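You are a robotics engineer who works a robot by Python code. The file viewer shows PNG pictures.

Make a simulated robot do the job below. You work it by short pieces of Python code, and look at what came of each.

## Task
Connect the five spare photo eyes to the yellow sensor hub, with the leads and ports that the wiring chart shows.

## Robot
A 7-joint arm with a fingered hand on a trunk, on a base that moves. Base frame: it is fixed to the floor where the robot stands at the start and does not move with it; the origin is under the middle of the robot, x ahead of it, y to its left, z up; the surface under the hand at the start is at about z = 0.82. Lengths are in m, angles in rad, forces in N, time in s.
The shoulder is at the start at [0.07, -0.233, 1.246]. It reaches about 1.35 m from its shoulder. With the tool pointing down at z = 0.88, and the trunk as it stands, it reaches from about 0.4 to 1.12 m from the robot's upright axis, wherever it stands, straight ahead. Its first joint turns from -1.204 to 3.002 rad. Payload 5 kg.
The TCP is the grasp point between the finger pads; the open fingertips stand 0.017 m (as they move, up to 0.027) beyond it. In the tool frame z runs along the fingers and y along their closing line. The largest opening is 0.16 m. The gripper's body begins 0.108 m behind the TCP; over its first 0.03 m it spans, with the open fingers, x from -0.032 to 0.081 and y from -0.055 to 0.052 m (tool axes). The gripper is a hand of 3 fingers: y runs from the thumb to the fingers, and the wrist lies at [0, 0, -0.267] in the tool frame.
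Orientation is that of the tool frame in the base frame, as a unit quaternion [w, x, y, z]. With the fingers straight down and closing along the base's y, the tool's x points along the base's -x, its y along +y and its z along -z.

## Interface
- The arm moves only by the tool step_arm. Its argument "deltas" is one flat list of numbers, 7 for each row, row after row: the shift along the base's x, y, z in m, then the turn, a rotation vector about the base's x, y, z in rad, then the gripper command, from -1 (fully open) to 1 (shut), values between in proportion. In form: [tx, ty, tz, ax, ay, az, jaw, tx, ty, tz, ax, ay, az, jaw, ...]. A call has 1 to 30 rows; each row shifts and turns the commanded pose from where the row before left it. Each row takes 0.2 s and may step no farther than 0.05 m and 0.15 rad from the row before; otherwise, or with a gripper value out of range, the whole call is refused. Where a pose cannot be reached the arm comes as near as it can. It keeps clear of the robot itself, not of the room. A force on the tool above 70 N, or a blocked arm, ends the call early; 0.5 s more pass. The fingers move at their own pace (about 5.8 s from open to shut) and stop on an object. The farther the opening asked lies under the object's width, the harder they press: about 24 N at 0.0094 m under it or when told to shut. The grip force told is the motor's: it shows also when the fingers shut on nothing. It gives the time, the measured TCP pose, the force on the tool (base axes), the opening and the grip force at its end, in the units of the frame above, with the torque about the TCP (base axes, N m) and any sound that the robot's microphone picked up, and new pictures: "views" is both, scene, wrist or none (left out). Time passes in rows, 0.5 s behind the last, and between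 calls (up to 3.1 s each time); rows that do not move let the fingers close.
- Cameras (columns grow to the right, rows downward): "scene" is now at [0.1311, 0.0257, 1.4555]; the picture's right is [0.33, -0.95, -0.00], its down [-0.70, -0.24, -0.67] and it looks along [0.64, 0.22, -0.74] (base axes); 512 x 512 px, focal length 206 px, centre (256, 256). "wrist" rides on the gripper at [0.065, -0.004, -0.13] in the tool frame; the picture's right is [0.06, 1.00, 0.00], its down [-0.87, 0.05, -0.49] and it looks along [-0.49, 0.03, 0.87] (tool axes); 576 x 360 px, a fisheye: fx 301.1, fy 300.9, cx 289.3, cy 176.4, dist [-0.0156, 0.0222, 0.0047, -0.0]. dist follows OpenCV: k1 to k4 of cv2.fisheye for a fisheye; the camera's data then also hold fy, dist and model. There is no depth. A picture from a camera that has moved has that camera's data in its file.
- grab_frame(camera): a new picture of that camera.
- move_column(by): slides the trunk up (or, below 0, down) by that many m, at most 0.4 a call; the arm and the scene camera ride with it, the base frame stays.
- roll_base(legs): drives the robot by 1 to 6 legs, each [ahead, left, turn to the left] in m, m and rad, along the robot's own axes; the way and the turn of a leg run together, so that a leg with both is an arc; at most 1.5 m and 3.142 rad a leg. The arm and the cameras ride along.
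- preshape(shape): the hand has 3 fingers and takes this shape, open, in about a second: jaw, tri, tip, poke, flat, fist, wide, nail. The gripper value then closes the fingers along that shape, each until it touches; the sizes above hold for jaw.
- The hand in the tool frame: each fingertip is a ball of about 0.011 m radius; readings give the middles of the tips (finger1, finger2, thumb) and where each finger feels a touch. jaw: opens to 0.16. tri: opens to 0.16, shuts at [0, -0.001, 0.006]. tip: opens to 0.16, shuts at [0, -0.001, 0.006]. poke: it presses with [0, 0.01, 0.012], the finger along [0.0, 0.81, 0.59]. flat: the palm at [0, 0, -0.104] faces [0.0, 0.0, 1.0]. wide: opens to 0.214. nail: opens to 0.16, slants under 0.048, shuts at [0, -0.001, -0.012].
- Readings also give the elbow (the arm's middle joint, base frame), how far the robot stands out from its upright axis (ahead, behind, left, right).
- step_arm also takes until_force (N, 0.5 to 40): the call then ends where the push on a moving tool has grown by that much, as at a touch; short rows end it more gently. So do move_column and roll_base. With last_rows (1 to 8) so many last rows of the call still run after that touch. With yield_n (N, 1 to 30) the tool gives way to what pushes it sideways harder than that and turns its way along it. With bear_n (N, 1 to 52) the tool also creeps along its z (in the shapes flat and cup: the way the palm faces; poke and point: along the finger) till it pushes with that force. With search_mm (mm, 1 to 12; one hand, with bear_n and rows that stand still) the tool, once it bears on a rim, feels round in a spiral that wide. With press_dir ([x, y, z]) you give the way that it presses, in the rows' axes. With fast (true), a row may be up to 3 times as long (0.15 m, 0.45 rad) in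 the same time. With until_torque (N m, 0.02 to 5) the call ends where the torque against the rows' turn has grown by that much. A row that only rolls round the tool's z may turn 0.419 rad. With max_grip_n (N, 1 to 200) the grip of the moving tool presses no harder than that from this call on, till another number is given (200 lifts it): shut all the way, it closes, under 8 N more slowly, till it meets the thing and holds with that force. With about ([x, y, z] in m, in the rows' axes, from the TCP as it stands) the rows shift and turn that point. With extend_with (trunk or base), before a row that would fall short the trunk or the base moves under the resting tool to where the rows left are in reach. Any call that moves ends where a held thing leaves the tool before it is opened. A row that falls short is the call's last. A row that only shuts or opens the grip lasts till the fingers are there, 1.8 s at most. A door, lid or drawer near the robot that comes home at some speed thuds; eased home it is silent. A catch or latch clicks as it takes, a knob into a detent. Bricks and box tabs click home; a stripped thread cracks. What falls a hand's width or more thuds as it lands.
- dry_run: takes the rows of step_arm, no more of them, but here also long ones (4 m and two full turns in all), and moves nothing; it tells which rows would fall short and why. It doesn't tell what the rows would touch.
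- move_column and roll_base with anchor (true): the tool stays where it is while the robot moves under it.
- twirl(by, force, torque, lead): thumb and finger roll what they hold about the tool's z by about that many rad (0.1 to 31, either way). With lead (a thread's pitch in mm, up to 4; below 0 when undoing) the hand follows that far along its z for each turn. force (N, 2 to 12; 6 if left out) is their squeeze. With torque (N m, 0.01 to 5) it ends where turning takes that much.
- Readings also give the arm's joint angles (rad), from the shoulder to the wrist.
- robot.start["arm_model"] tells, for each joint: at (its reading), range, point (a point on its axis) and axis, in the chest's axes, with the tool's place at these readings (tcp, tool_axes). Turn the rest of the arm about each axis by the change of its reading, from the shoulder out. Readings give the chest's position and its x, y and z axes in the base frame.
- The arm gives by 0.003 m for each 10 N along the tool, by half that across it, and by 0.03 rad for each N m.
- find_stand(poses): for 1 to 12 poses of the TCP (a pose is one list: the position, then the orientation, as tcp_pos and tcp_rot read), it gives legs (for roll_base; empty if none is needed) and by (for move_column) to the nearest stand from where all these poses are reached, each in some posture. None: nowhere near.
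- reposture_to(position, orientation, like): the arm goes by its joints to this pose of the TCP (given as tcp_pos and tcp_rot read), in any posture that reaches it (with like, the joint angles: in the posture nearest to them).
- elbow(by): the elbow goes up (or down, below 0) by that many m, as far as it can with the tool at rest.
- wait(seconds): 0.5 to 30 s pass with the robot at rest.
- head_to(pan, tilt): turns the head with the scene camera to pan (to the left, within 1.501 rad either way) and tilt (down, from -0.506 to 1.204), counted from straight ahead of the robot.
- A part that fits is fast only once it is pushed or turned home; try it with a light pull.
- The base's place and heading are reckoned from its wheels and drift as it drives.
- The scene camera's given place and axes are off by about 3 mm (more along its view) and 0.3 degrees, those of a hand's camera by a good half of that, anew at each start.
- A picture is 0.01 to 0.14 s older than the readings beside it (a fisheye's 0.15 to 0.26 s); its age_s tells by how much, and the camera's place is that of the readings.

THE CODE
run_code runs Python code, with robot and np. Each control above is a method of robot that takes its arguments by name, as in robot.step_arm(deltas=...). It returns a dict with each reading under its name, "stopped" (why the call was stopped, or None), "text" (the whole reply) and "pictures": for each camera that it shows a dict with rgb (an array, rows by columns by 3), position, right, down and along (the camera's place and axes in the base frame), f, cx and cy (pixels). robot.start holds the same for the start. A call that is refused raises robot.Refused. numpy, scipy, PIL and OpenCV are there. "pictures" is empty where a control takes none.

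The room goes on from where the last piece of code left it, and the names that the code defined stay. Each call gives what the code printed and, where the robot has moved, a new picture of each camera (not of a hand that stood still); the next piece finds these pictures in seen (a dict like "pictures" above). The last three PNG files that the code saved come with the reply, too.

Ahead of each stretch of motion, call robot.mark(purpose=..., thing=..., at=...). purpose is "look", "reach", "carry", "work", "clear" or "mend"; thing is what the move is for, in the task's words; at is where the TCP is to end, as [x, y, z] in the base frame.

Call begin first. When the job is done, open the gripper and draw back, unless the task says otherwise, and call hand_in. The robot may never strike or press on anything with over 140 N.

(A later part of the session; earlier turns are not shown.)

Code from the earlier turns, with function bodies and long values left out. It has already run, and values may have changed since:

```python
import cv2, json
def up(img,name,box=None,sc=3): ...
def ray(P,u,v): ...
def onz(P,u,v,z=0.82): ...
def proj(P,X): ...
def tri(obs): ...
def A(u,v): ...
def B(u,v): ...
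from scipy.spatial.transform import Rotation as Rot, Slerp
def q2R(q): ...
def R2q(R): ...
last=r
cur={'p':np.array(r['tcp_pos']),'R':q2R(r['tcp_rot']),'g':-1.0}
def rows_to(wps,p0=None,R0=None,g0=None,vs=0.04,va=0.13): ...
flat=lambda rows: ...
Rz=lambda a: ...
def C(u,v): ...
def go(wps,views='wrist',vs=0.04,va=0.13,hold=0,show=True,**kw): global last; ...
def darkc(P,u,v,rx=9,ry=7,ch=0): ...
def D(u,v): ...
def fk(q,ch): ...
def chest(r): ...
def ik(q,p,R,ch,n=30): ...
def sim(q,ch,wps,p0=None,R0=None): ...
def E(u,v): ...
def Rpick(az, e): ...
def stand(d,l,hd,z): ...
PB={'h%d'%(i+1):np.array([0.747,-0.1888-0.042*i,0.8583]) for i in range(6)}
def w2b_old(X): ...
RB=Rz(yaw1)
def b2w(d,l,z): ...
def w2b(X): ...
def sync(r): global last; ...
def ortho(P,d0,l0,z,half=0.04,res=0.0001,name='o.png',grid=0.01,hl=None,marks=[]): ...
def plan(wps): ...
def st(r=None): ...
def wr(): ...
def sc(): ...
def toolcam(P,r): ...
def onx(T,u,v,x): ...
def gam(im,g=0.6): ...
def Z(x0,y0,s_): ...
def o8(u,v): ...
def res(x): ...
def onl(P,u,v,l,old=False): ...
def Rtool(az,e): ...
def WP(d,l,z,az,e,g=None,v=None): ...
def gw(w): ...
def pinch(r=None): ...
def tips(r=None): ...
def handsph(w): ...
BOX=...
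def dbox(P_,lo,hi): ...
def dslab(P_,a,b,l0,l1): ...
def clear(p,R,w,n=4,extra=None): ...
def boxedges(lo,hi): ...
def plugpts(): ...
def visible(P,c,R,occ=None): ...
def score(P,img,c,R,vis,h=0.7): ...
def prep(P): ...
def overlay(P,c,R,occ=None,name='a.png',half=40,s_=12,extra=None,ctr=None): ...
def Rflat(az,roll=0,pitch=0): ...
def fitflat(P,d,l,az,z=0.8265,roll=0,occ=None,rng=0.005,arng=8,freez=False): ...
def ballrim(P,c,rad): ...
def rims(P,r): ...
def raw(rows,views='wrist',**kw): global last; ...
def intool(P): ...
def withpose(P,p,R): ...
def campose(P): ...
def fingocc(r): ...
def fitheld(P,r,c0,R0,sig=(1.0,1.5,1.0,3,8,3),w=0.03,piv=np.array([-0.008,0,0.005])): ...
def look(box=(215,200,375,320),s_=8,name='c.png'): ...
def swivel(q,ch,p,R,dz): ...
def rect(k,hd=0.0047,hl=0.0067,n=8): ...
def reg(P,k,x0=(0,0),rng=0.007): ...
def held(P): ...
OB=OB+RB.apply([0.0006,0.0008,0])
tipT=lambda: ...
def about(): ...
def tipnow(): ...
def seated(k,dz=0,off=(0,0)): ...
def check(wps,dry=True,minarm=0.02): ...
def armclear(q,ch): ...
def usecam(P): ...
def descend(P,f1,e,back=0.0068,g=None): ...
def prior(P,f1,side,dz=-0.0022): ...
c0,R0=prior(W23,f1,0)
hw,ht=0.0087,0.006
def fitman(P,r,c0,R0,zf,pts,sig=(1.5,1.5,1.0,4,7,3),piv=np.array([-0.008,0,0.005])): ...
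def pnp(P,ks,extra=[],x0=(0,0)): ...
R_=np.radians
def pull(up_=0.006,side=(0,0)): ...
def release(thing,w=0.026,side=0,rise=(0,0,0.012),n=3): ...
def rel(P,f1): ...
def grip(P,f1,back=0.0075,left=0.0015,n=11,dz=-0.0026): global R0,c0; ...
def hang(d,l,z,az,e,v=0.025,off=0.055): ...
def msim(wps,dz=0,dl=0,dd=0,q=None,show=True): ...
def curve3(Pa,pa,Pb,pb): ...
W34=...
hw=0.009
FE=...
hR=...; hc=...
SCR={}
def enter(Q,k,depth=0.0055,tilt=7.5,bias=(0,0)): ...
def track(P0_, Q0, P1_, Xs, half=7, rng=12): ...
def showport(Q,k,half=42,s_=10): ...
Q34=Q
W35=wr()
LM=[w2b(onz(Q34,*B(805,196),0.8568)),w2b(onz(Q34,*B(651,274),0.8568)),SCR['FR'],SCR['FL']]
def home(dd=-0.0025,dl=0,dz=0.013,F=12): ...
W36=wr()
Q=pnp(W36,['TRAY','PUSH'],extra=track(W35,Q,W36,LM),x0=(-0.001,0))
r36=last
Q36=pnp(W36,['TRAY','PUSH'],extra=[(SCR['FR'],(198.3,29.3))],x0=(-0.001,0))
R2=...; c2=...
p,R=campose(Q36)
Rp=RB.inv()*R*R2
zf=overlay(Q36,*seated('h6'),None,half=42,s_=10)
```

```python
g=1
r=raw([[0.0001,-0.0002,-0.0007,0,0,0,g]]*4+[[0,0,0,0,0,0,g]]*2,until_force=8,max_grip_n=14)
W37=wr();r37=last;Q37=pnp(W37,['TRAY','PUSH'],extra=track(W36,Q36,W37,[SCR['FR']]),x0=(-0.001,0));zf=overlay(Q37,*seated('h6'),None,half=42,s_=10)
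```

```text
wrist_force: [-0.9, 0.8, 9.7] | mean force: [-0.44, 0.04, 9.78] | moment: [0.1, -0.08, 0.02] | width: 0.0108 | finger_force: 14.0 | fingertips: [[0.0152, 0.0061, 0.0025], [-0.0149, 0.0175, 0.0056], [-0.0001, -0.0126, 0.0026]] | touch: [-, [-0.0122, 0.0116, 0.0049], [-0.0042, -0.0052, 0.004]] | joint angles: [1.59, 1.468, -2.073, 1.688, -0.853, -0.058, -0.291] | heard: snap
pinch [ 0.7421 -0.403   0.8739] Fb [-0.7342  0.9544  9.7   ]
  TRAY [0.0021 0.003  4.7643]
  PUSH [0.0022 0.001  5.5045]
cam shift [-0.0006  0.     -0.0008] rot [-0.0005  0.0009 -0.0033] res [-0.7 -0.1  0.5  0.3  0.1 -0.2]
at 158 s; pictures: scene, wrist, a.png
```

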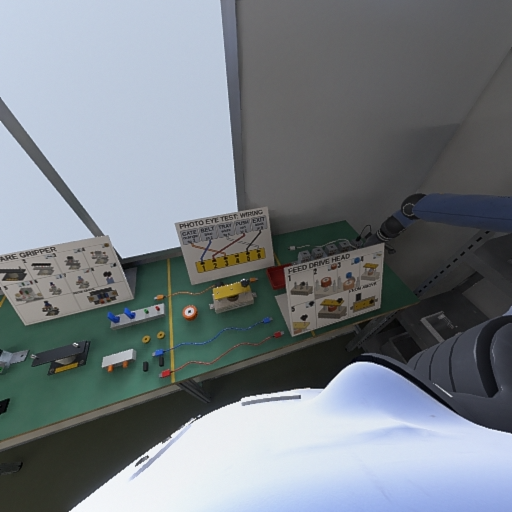

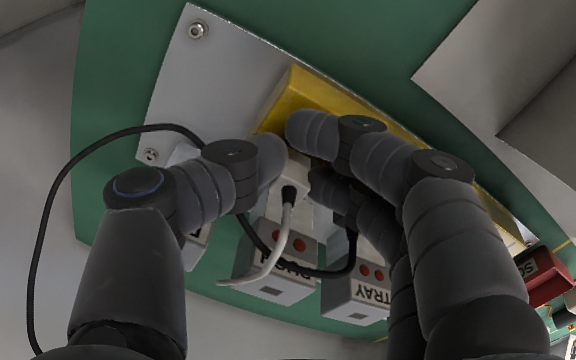

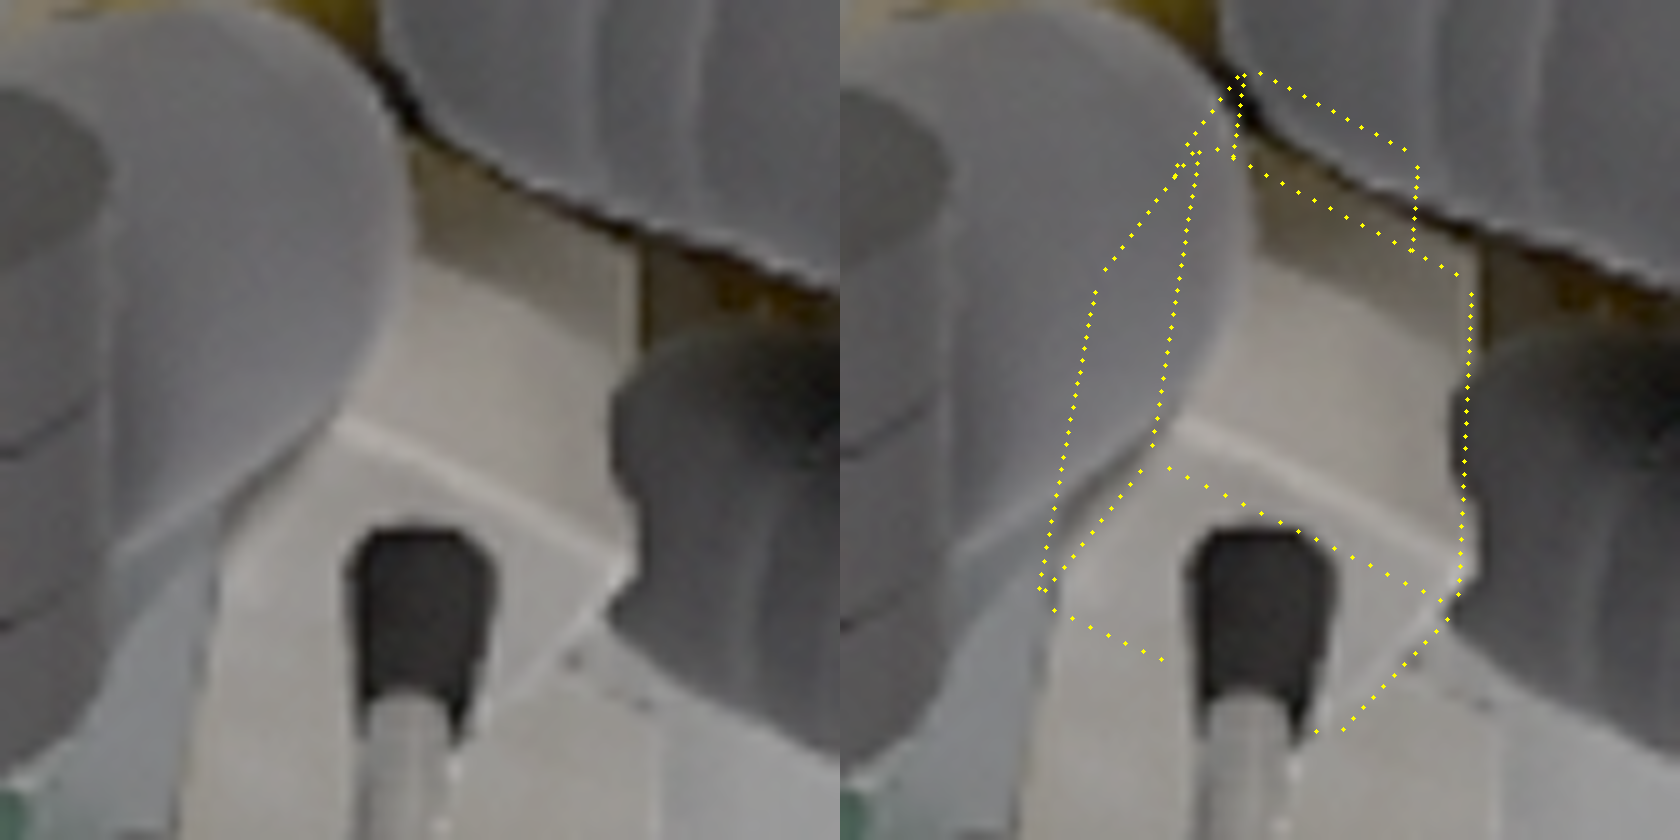

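```python
def release2(thing):
    robot.mark(purpose="clear", thing=thing, at=list(cur['p']+RB.apply([-0.004,0,0.05])))
    g=gw(0.018)
    return raw([[-0.001,0,-0.001,0,0,0,g],[-0.002,0,0,0,0,0,g],[-0.001,0,0.001,0,0,0,g],[0,0,0.006,0,0,0,g],[0,0,0.01,0,0,0,g]]+[[0,0,0.012,0,0,0,gw(0.024)]]*3,max_grip_n=11)
r=pull(0.0065)
if r['mean force'][2]<-1.5:
    r=release2("white lead's plug in hub port 6")
    W38=wr();up(gam(W38['rgb']),'b.png',None,2.5);P38=look((235,170,395,290),8)
```

```text
wrist_force: [2.6, 2.9, -2.2] | mean force: [2.25, 2.46, -2.4] | moment: [0.04, -0.02, 0.01] | width: 0.0102 | finger_force: 14.1 | fingertips: [[0.0152, 0.0061, 0.0025], [-0.0145, 0.0183, 0.0064], [-0.0004, -0.0141, 0.0037]] | touch: [-, [-0.0117, 0.0105, 0.0061], [-0.0036, -0.0051, 0.0039]] | joint angles: [1.592, 1.471, -2.068, 1.693, -0.864, -0.061, -0.29]
pinch [ 0.7411 -0.4031  0.8756] Fb [ 3.0972  2.3616 -2.2   ]
wrist_force: [0.7, 0.3, 0.2] | moment: [0.03, -0.01, 0.02] | width: 0.0256 | finger_force: 0.1 | fingertips: [[0.0148, 0.0214, 0.006], [-0.0151, 0.022, 0.0061], [-0.0002, -0.0241, 0.0037]] | joint angles: [1.639, 1.517, -1.993, 1.742, -0.988, -0.066, -0.284]
pinch [ 0.7378 -0.4035  0.9284] Fb [0.7438 0.1636 0.2   ]
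at 162 s; pictures: scene, wrist, b.png, c.png
```

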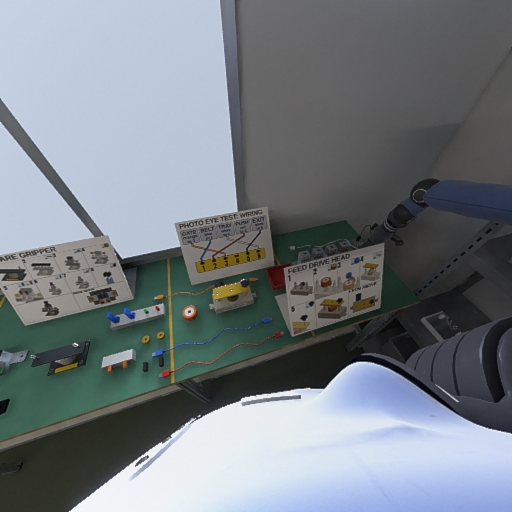

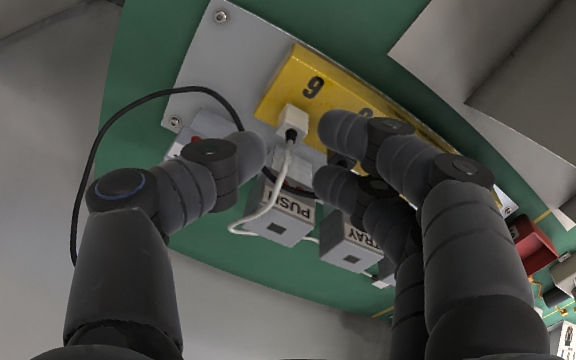

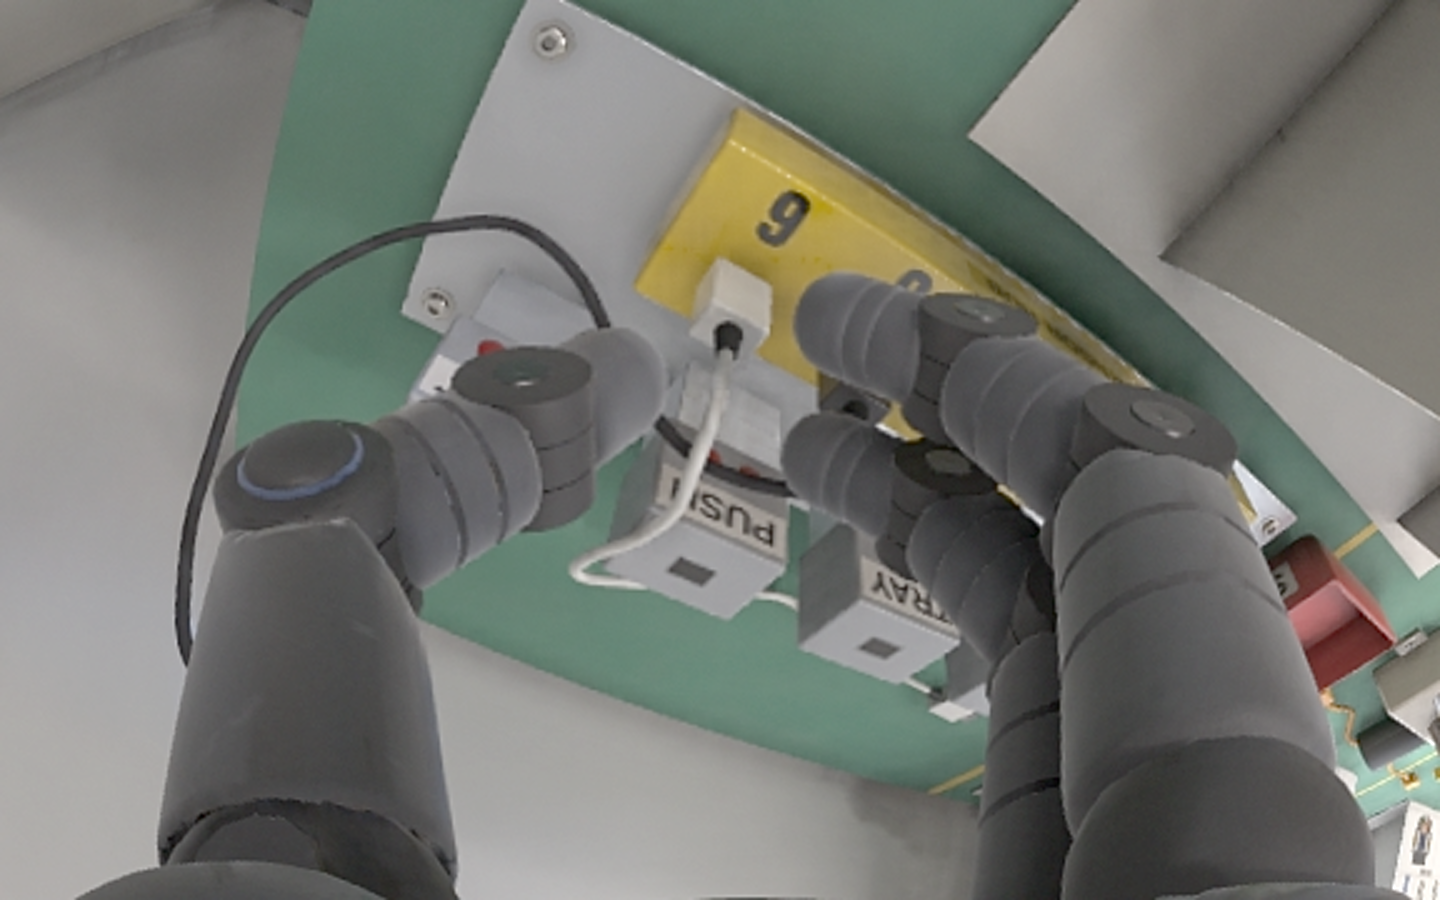

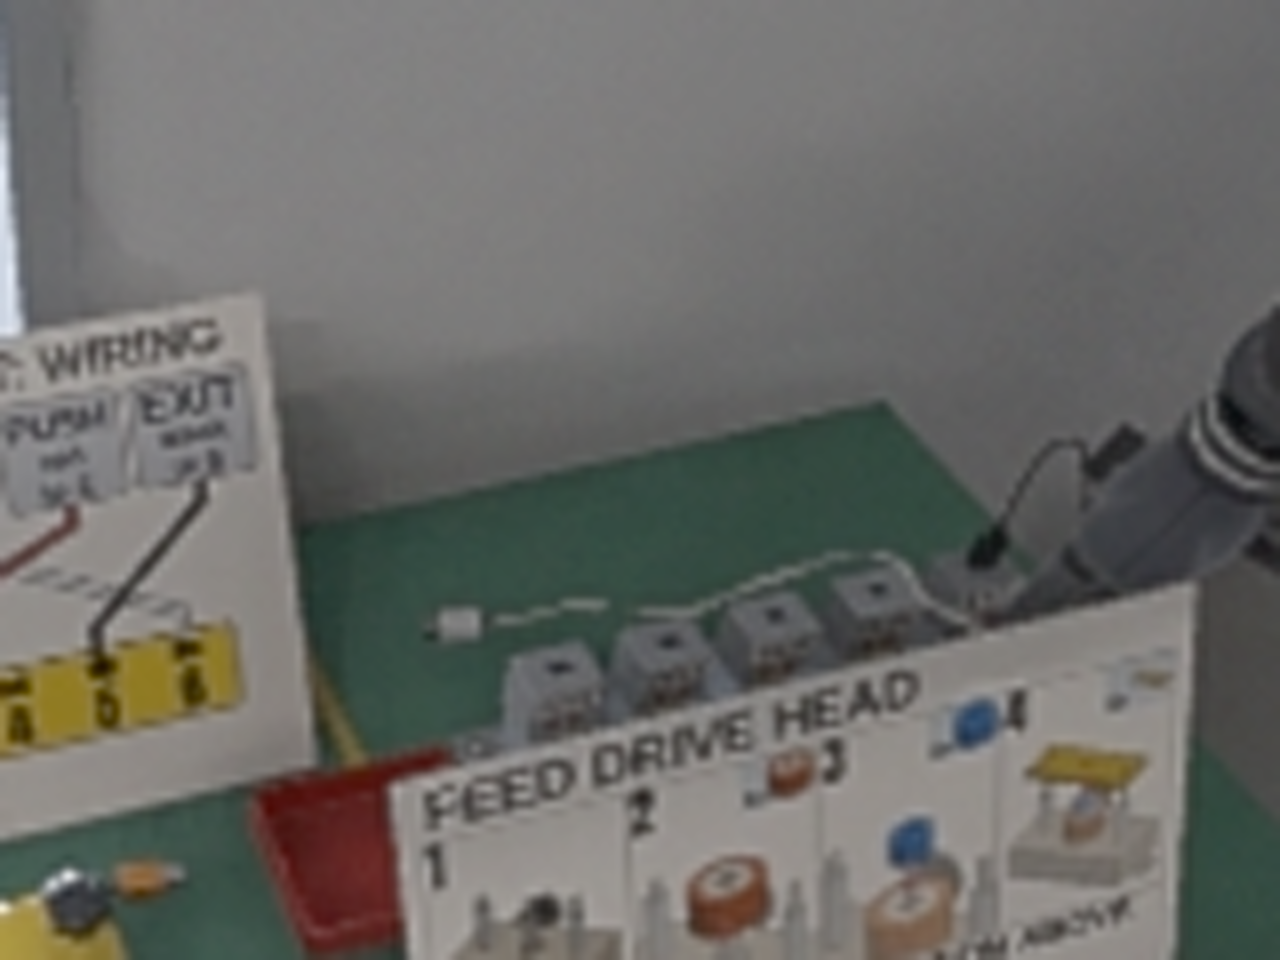

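```python
BOX['plugh6']=((0.741,-0.408,0.85),(0.753,-0.39,0.884))
zc=Z(235,170,8);print([w2b(onz(P38,*zc(*p),0.828)) for p in((428,632),(460,622),(500,620),(530,617))],w2b(onz(W38,*B(952,710),0.83)))
wps=[WP(0.745,-0.40,1.01,185,100,None,0.03),WP(0.87,-0.27,1.06,135,70),WP(0.925,-0.185,0.94,88,36,gw(0.025),0.03)]
if check(wps):
    robot.mark(purpose="reach", thing="white lead's free plug", at=list(b2w(0.92,-0.145,0.842)))
    r=go(wps,hold=1);st()
    W39=wr();up(gam(W39['rgb']),'b.png',None,2.5)
    f1=fitflat(W39,0.925,-0.138,85,z=0.8255,rng=0.008,arng=12);print(f1);overlay(W39,b2w(*f1[:3]),Rflat(f1[3]),half=40,s_=10)
```

```text
[array([ 0.9325, -0.11  ,  0.828 ]), array([ 0.9346, -0.1348,  0.828 ]), array([ 0.9281, -0.162 ,  0.828 ]), array([ 0.9245, -0.183 ,  0.828 ])] [ 0.9296 -0.1365  0.83  ]
clear [(0.0236, 'board', 30), (0.0524, 'BELT', 1), (0.0564, 'plugEXIT', 0), (0.0591, 'TRAY', 1), (0.0611, 'plugh6', 10), (0.0612, 'plugh5', 20)] ik 0.0 [ 1.3   1.   -1.68  1.04 -1.07  0.97  1.34]
every row is in reach
stop: None | tcp [ 0.9485 -0.0018  0.9479] err [ 0.0001  0.0002 -0.0016] rerr [0.0001 0.0066 0.0052] F [0.8, 0.0, 0.3] M [-0.01, 0.03, 0.06] w 0.0262 ff 0.1 q [1.307, 1.018, -1.689, 1.066, -1.061, 0.972, 1.354]
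    ['fingertips: [[0.0153, 0.0228, 0.0065], [-0.0148, 0.0236, 0.0059], [-0.0002, -0.0241, 0.0037]]', 'elbow: [0.5678, -0.2661, 1.3579]', "joints allow a turn about the tool's z of: [1.92, -5.061]"]
bench tcp [ 0.9236 -0.1846  0.9479] elbow [ 0.5001 -0.3729  1.3579] chest z 1.446
[ 0.9307 -0.1365  0.8255 80.3223  6.1332]
at 166 s; pictures: scene, wrist, b.png, a.png
```

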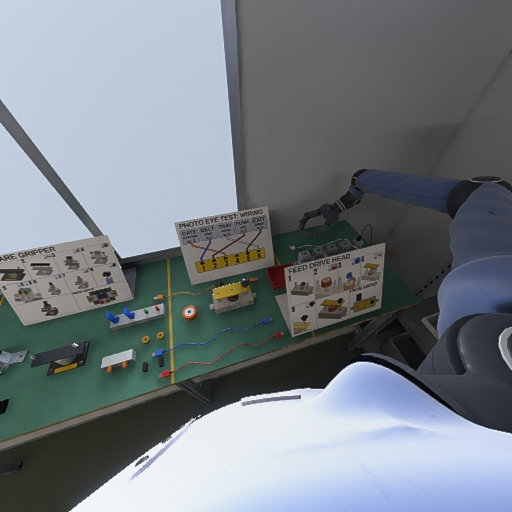

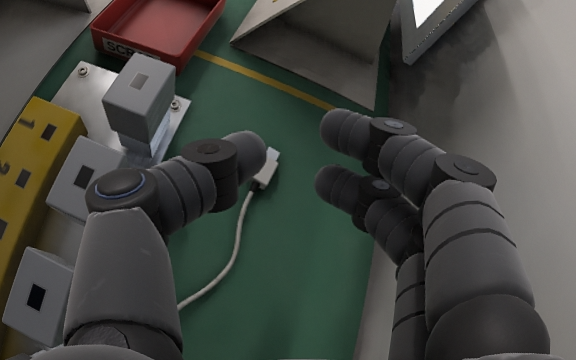

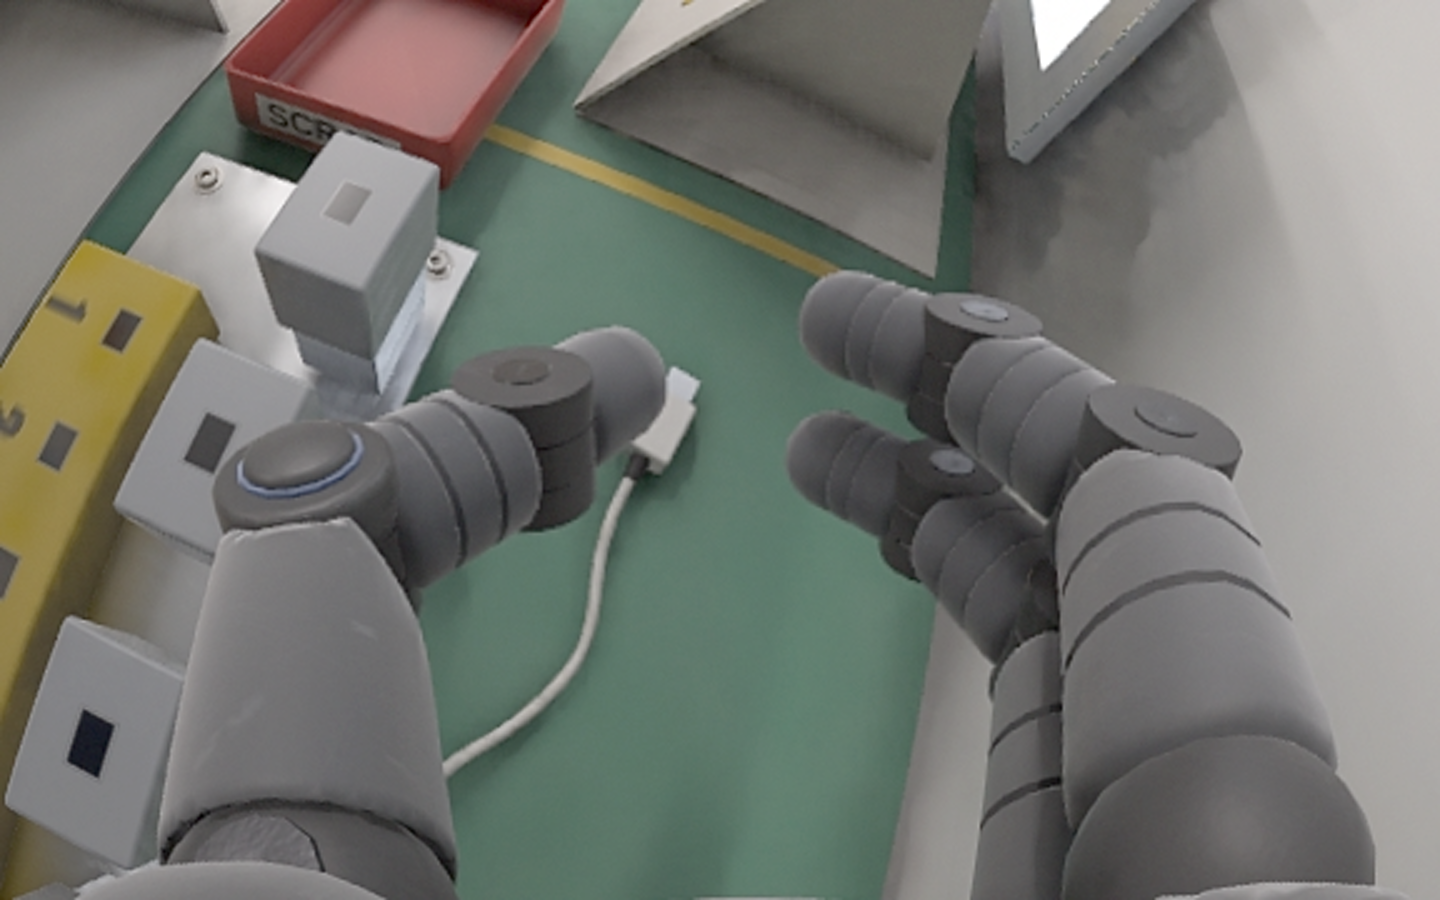

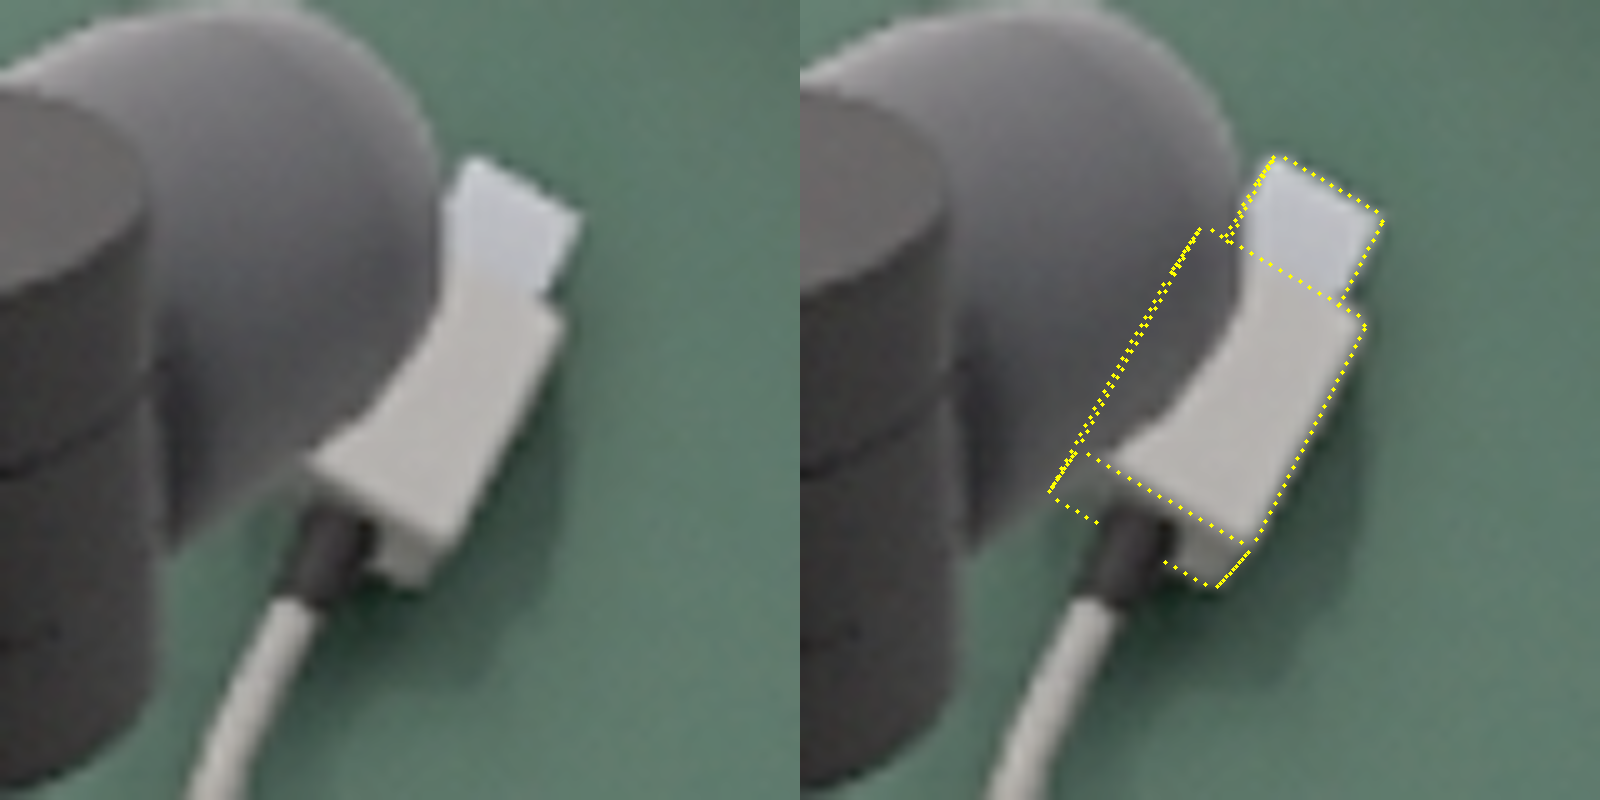

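```python
r=descend(W39,f1,30,back=0.0072)
W40=wr();f1=fitflat(W40,*f1[[0,1,3]],z=0.8255,rng=0.004,arng=4)
rel(W40,f1);overlay(W40,b2w(*f1[:3]),Rflat(f1[3]),half=60,s_=7)
```

```text
clear [(0.0035, 'table', 0), (0.0137, 'TRAY', 30), (0.014, 'BELT', 1), (0.0226, 'GATE', 1), (0.0339, 'board', 41), (0.0426, 'PUSH', 32)] ik 0.0 [ 1.02  0.98 -1.48  1.04 -0.81  0.94  1.52]
every row is in reach
stop: stopped in row 20: the force on the tool changed by as much as was asked; the commanded pose now lies on the row's line, as far along as the tool got | tcp [0.9465 0.0398 0.8431] err [0.0015 0.0011 0.0056] rerr [-0.002  -0.0008 -0.0102] F [-0.1, -0.6, 1.4] M [-0.03, 0.04, 0.02] w 0.0249 ff 0.2 q [1.011, 0.988, -1.466, 1.058, -0.787, 0.925, 1.534]
    ['fingertips: [[0.0153, 0.0228, 0.0065], [-0.0148, 0.0236, 0.0059], [-0.0011, -0.0234, 0.0049]]', 'touch: [-, -, [-0.0068, -0.0271, 0.019]]', 'elbow: [0.5435, -0.2618, 1.2675]', "joints allow a turn about the tool's z of: [1.92, -5.585]", "stopped in row 20: the force on the tool changed by as much as was asked; the commanded pose now lies on the row's line, as far along as the tool got"]
[ 0.9311 -0.1428  0.8336] [[ 0.9474 -0.1293  0.8596]
 [ 0.9569 -0.1456  0.8361]
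 [ 0.9084 -0.1404  0.832 ]]
[ 0.9286 -0.1381  0.8255 80.5942  7.574 ] pinch along/left/up [-0.0055 -0.0019  0.0081]
at 172 s; pictures: scene, wrist, a.png
```

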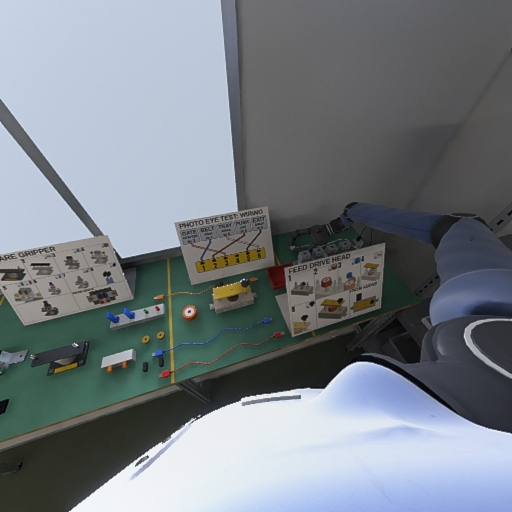

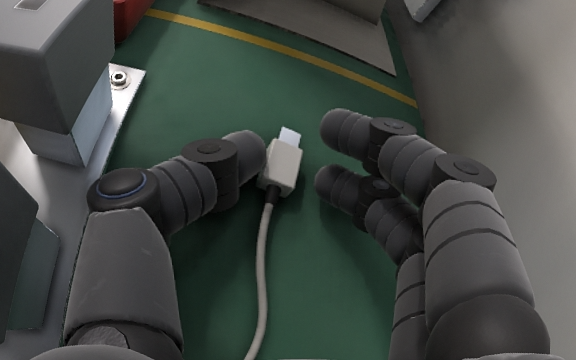

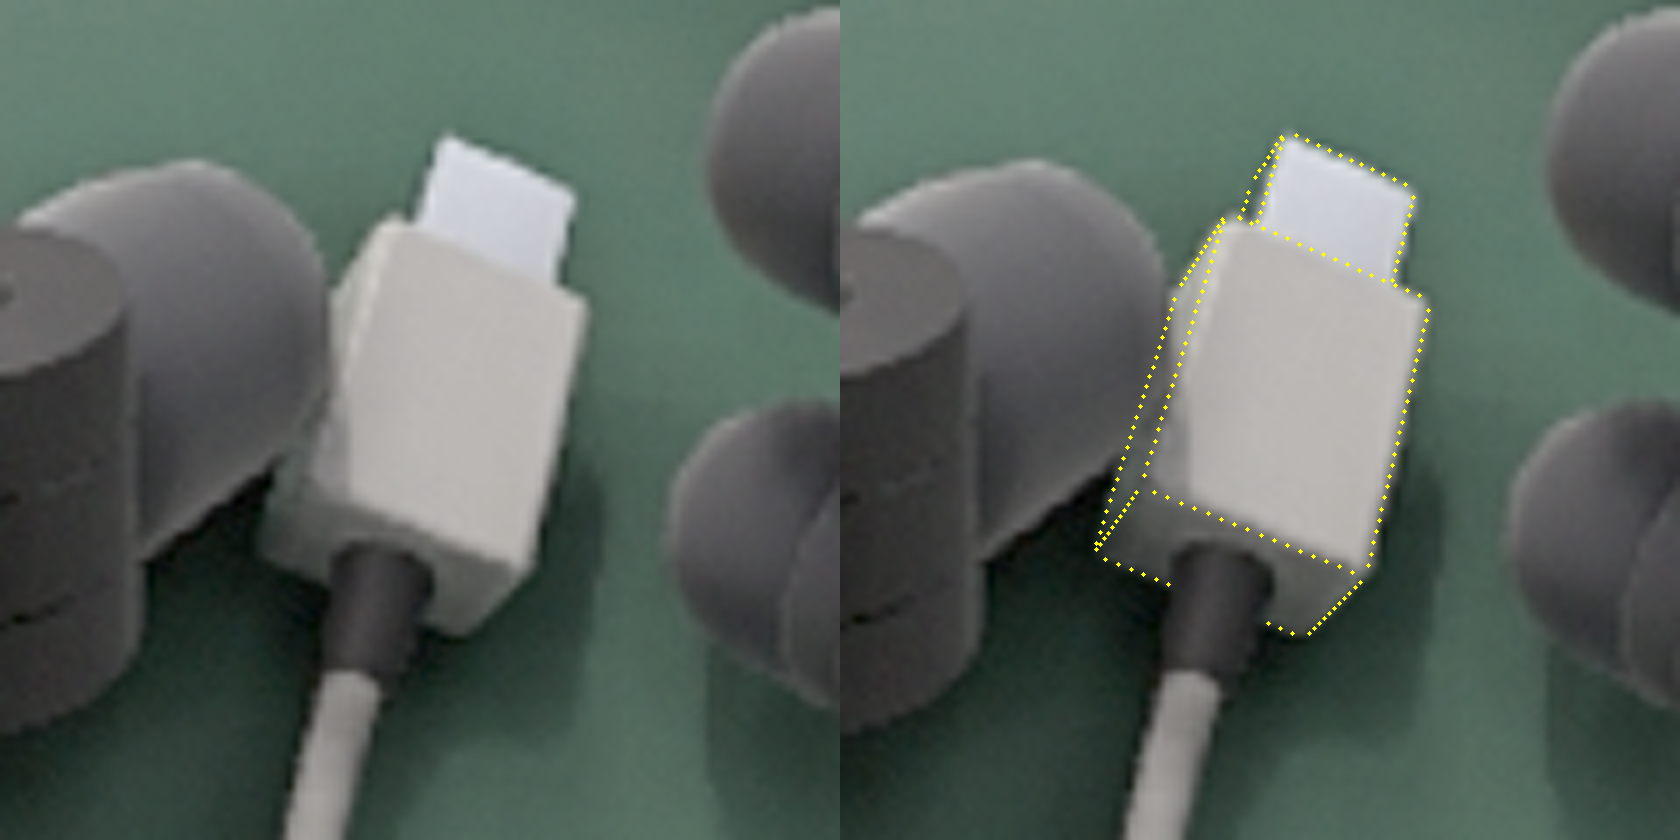

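```python
r=grip(W40,f1,back=0.0072,left=0.001)
robot.mark(purpose="carry", thing="white lead's plug to photo eye TRAY", at=list(b2w(0.805,-0.297,0.93)))
r=raw([[0.001,0,0.007,0,0,0,1]]*5)
W41=wr();r41=last
hc,hR=fitheld(W41,r41,c0,R0);zf=overlay(intool(W41),hc,hR,None,half=42,s_=9,name='c.png')
print(hR.inv().apply(np.array(r41['touch'][1:])-hc))
wps=[WP(0.93,-0.17,0.96,88,45,None,0.02),WP(0.875,-0.24,1.0,135,85,None,0.025),WP(0.82,-0.296,0.985,182,108,None,0.02),WP(0.817,-0.297,0.965,184,110,None,0.012)]
if r['width']>0.008 and check(wps):
    r=go(wps,hold=1,va=0.1);st()
    W42=wr();r42=last;up(gam(W42['rgb']),'b.png',None,2.5)
    zf=overlay(intool(W42),hc,hR,None,half=42,s_=10);held(W42)
```

```text
[ 0.9286 -0.1381  0.8255 80.5942  7.574 ] pinch along/left/up [-0.0055 -0.0019  0.0081]
wrist_force: [0.3, 0.2, 0.4] | mean force: [-0.1, -0.15, 0.38] | moment: [0.02, 0.0, -0.01] | width: 0.0143 | finger_force: 10.7 | fingertips: [[0.0148, 0.0106, 0.0034], [-0.0145, 0.0191, 0.0055], [0.0008, -0.0142, 0.0034]] | touch: [-, [-0.0126, 0.0112, 0.005], [-0.0042, -0.0067, 0.0043]] | joint angles: [1.004, 0.993, -1.463, 1.063, -0.784, 0.923, 1.532]
pinch [ 0.9269 -0.143   0.8317] Fb [0.3322 0.1403 0.4   ]
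[[ 0.9313 -0.1327  0.8549]
 [ 0.9483 -0.1461  0.8333]
 [ 0.9121 -0.1406  0.8354]]
wrist_force: [1.3, 0.0, 0.5] | moment: [-0.02, 0.02, 0.02] | width: 0.0127 | finger_force: 11.2 | fingertips: [[0.0159, 0.0106, 0.0033], [-0.0145, 0.0191, 0.0055], [0.0008, -0.0142, 0.0034]] | touch: [-, [-0.0119, 0.0101, 0.0059], [-0.004, -0.0058, 0.0038]] | joint angles: [1.031, 1.021, -1.44, 1.112, -0.819, 0.902, 1.553]
pinch [ 0.9325 -0.1427  0.8671] Fb [ 1.277  -0.2435  0.5   ]
-5.895 [ 1.   0.3  0.7 -4.5 -1.  -1.9] tip [0.003  0.0068 0.0364]
-5.837 [ 1.   0.3  0.7 -6.4 -1.8 -1. ] tip [0.0036 0.0066 0.0362]
-5.83 [ 1.1  0.2  0.6 -3.6 -0.9 -1.3] tip [0.003  0.0064 0.0365]
[[-0.0074 -0.0098  0.0043]
 [-0.0089  0.0077  0.0079]]
clear [(0.0202, 'BELT', 1), (0.0304, 'GATE', 1), (0.0415, 'TRAY', 10), (0.0464, 'board', 33), (0.0541, 'table', 20), (0.0567, 'PUSH', 0)] ik 0.0 [ 1.68  1.4  -2.01  1.86 -0.92 -0.2  -0.07]
every row is in reach
stop: None | tcp [ 0.8547 -0.1393  0.9662] err [-0.0017 -0.0033 -0.0013] rerr [-0.003  -0.0004  0.0017] F [0.5, -0.3, -0.1] M [0.0, 0.03, 0.03] w 0.0132 ff 10.8 q [1.74, 1.407, -2.065, 1.868, -0.922, -0.197, -0.066]
    ['fingertips: [[0.0147, 0.0086, 0.0031], [-0.0145, 0.0191, 0.0055], [0.0008, -0.0142, 0.0034]]', 'touch: [-, [-0.0123, 0.0094, 0.006], [-0.0037, -0.0059, 0.0034]]', 'elbow: [0.4012, -0.3884, 1.4495]', "joints allow a turn about the tool's z of: [2.967, -2.967]"]
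bench tcp [ 0.8057 -0.3021  0.9662] elbow [ 0.3135 -0.4619  1.4495] chest z 1.4443
tip [ 0.8128 -0.2959  0.9303] axis [-0.1937  0.0007 -0.9811] wide [ 0.1481 -0.9885 -0.03  ]
at 181 s; pictures: scene, wrist, c.png, b.png, a.png
```

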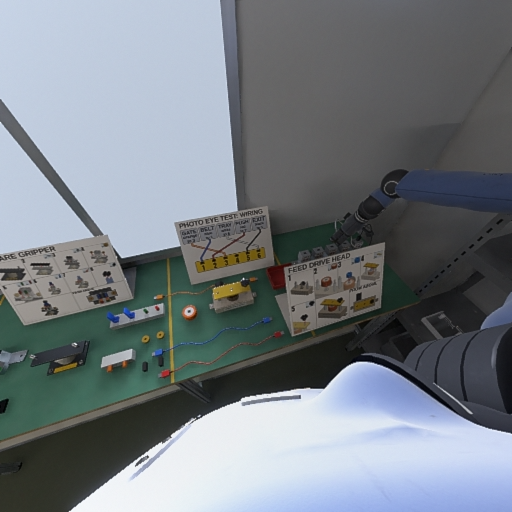

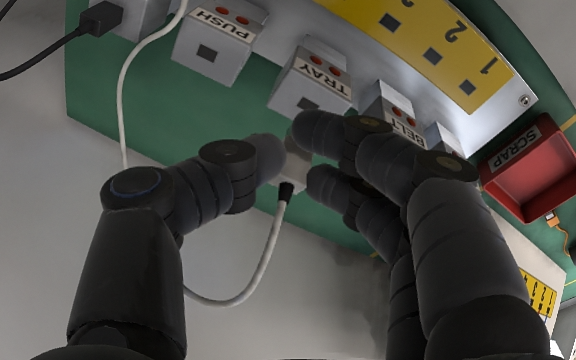

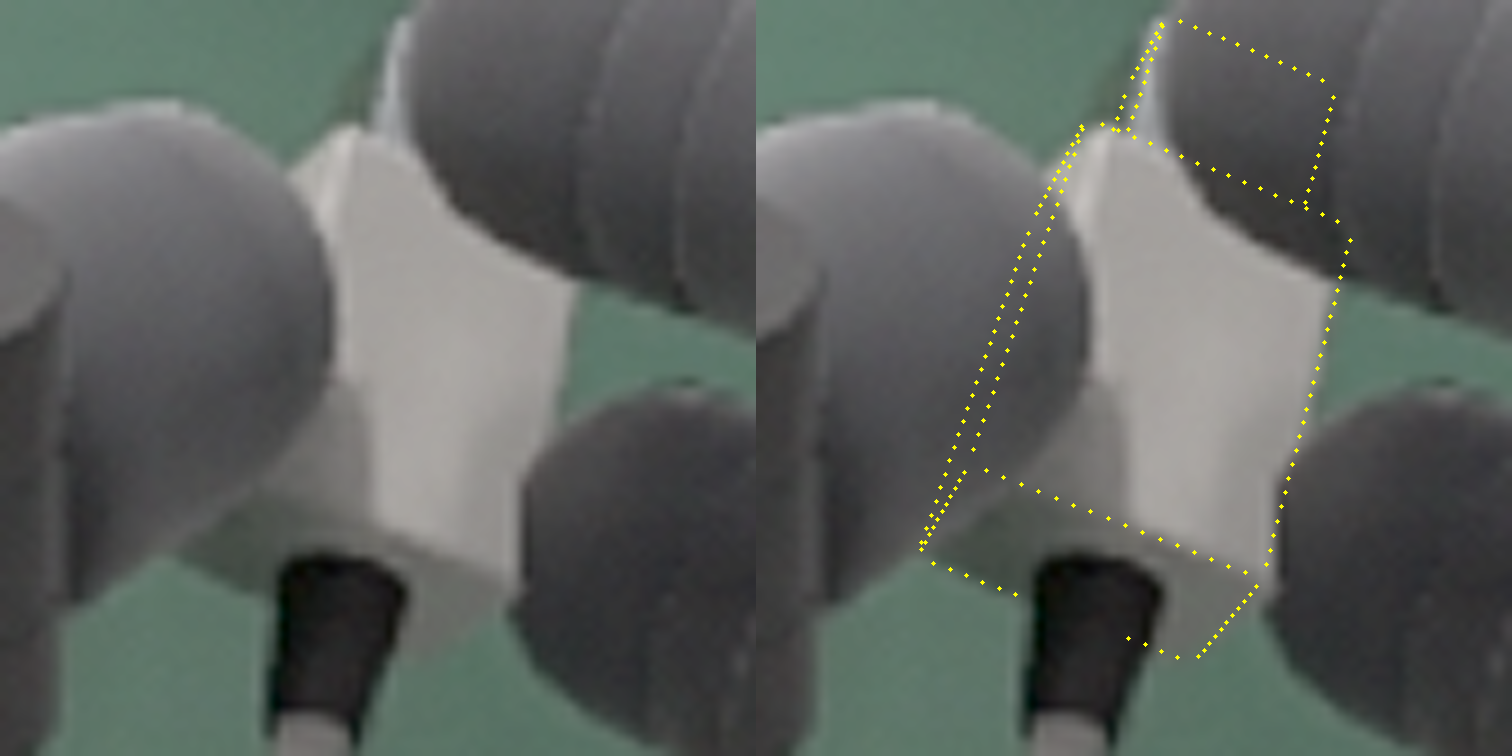

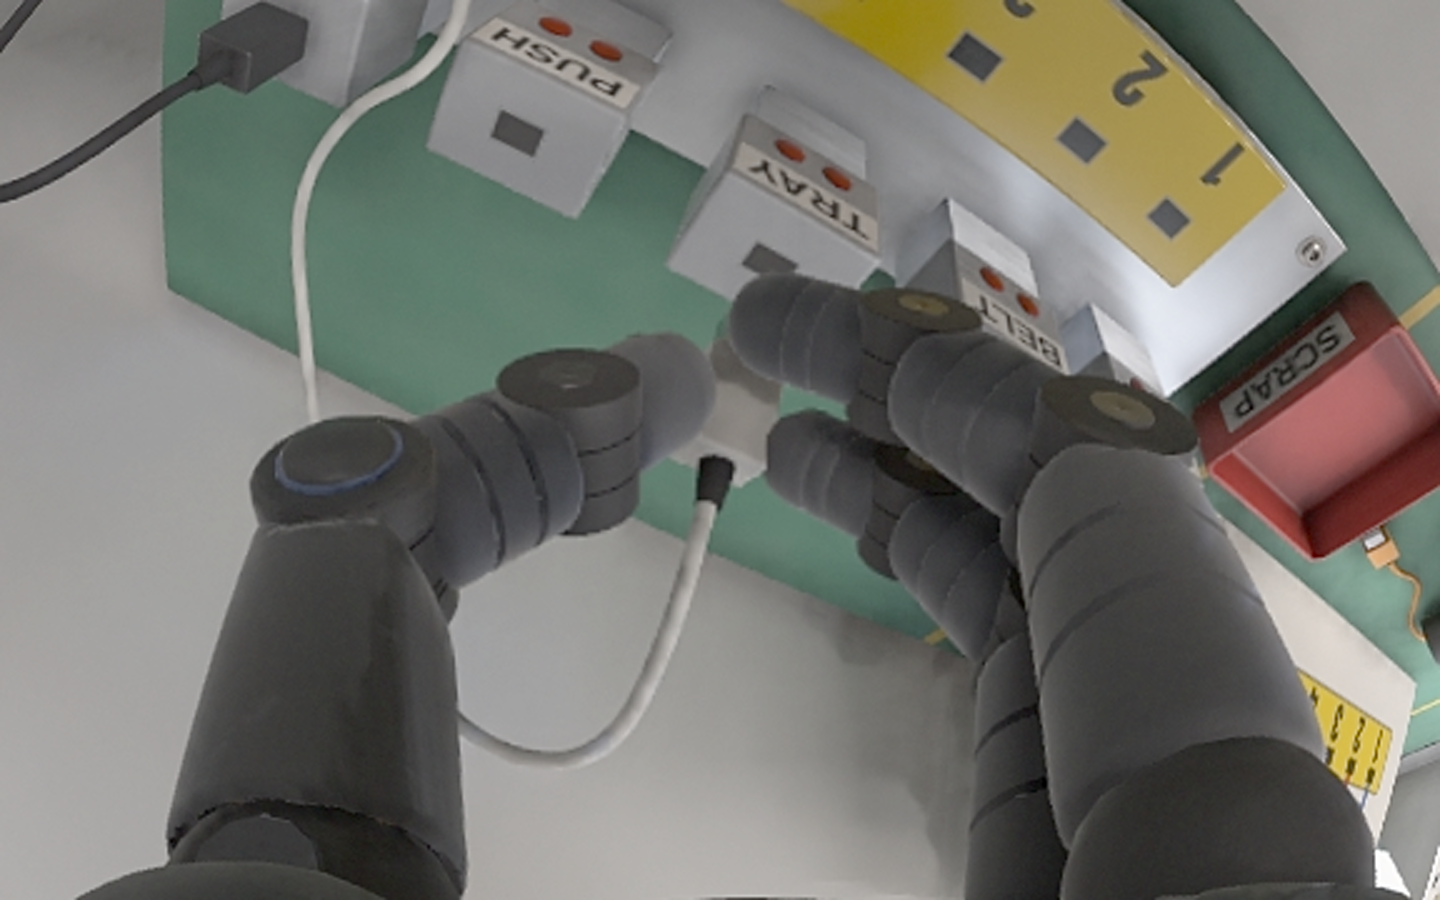

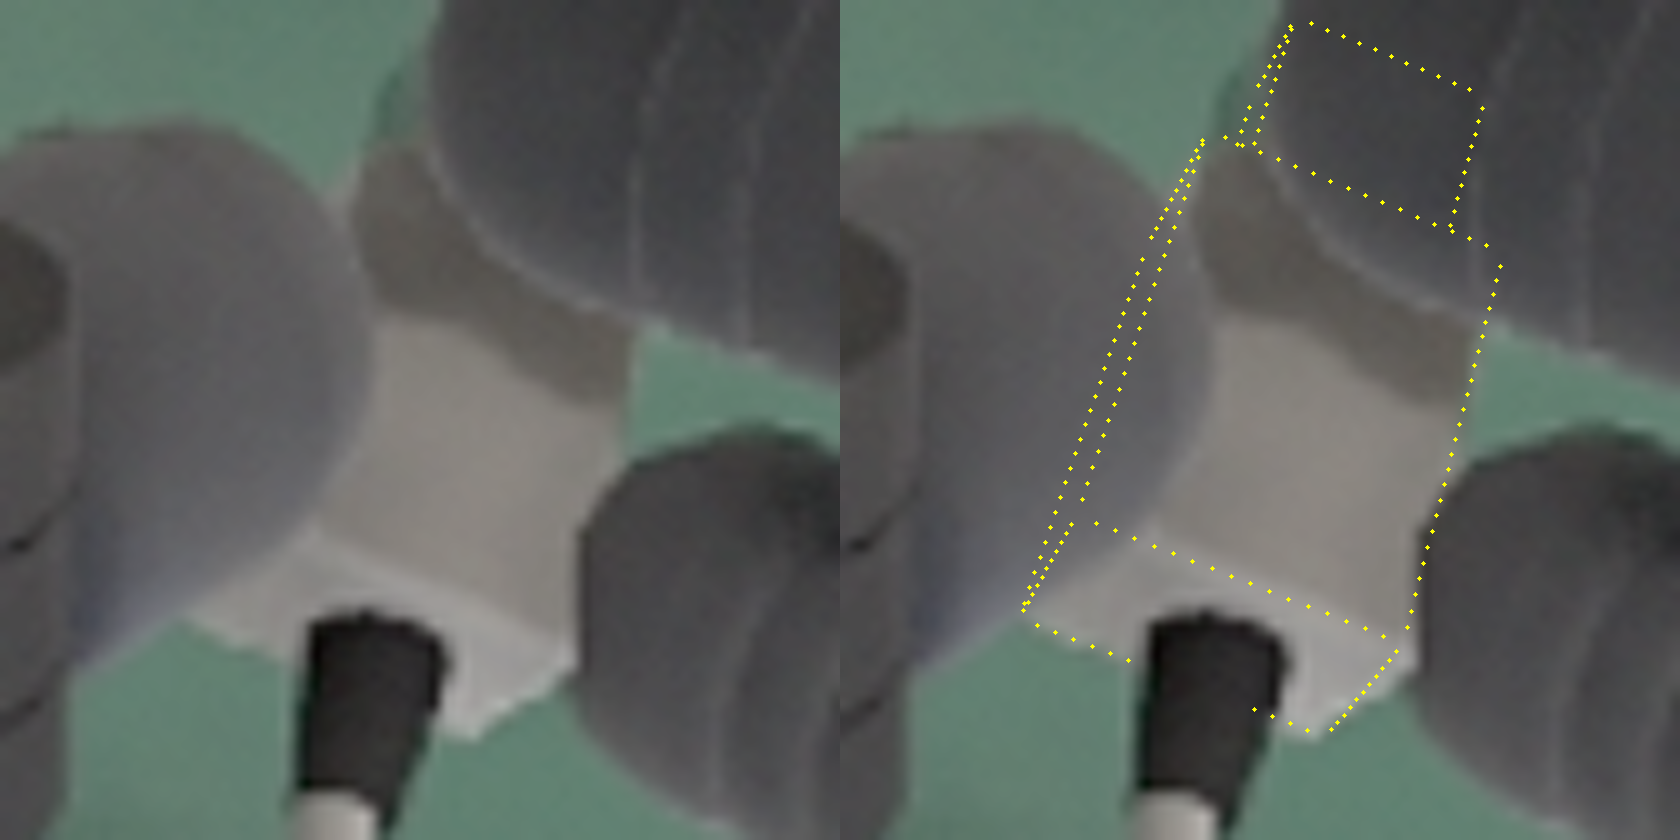

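```python
FE['tbl']=[(0.025,0.006,-0.004)];FE['rearb']=[(-0.013,hw,-ht),(-0.013,-hw,-ht)]
Rr=Rot.from_rotvec([R_(4),0,0])
hc,hR=fitman(W42,r42,c0,R0*Rr,zf,[('rbl',172,612),('rbr',475,745),('ftl',378,135),('rtr',590,655),('rear',320,535),('rear',500,615),('right',638,330),('right',621,455),('tbl',380,92),('axis',335,830)])
Q42=pnp(W42,['PUSH','h3','h2','h1'],x0=(-0.002,0));print(reg(Q42,'TRAY',rng=0.002));held(Q42)
X_,_=rect('TRAY',n=14);p,R=campose(Q42)
zf=overlay(Q42,p+R.apply(hc),R*hR,None,half=60,s_=7,extra=RB.apply(X_)+OB,ctr=p+R.apply(tipT()))
```

```text
[ 1.3 -0.5  0.7  1.   1.9  0.8] tip [0.0021 0.0051 0.0373] res [ 0.8 -0.2  0.7  0.2 -0.3 -0.3 -0.6 -0.5 -0.7 -0.  -0.   0.3 -0.7  0.3 -0.2  0.4 -0. ]
  PUSH [-0.002  -0.0013  6.8136]
  h3 [-0.0024 -0.0007  7.7923]
  h2 [-0.0025 -0.0005  7.0899]
  h1 [-0.0027 -0.0003  6.9722]
cam shift [ 0.0025  0.0011 -0.0011] rot [ 0.0002 -0.0008 -0.0005] res [ 0.1  0.1  0.1 -0.1 -0.   0.  -0.2  0.1]
[-0.0003 -0.      4.5153]
tip [ 0.8172 -0.296   0.929 ] axis [-0.1403 -0.0449 -0.9891] wide [-0.0068 -0.9989  0.0463]
at 181 s; pictures: a.png
```

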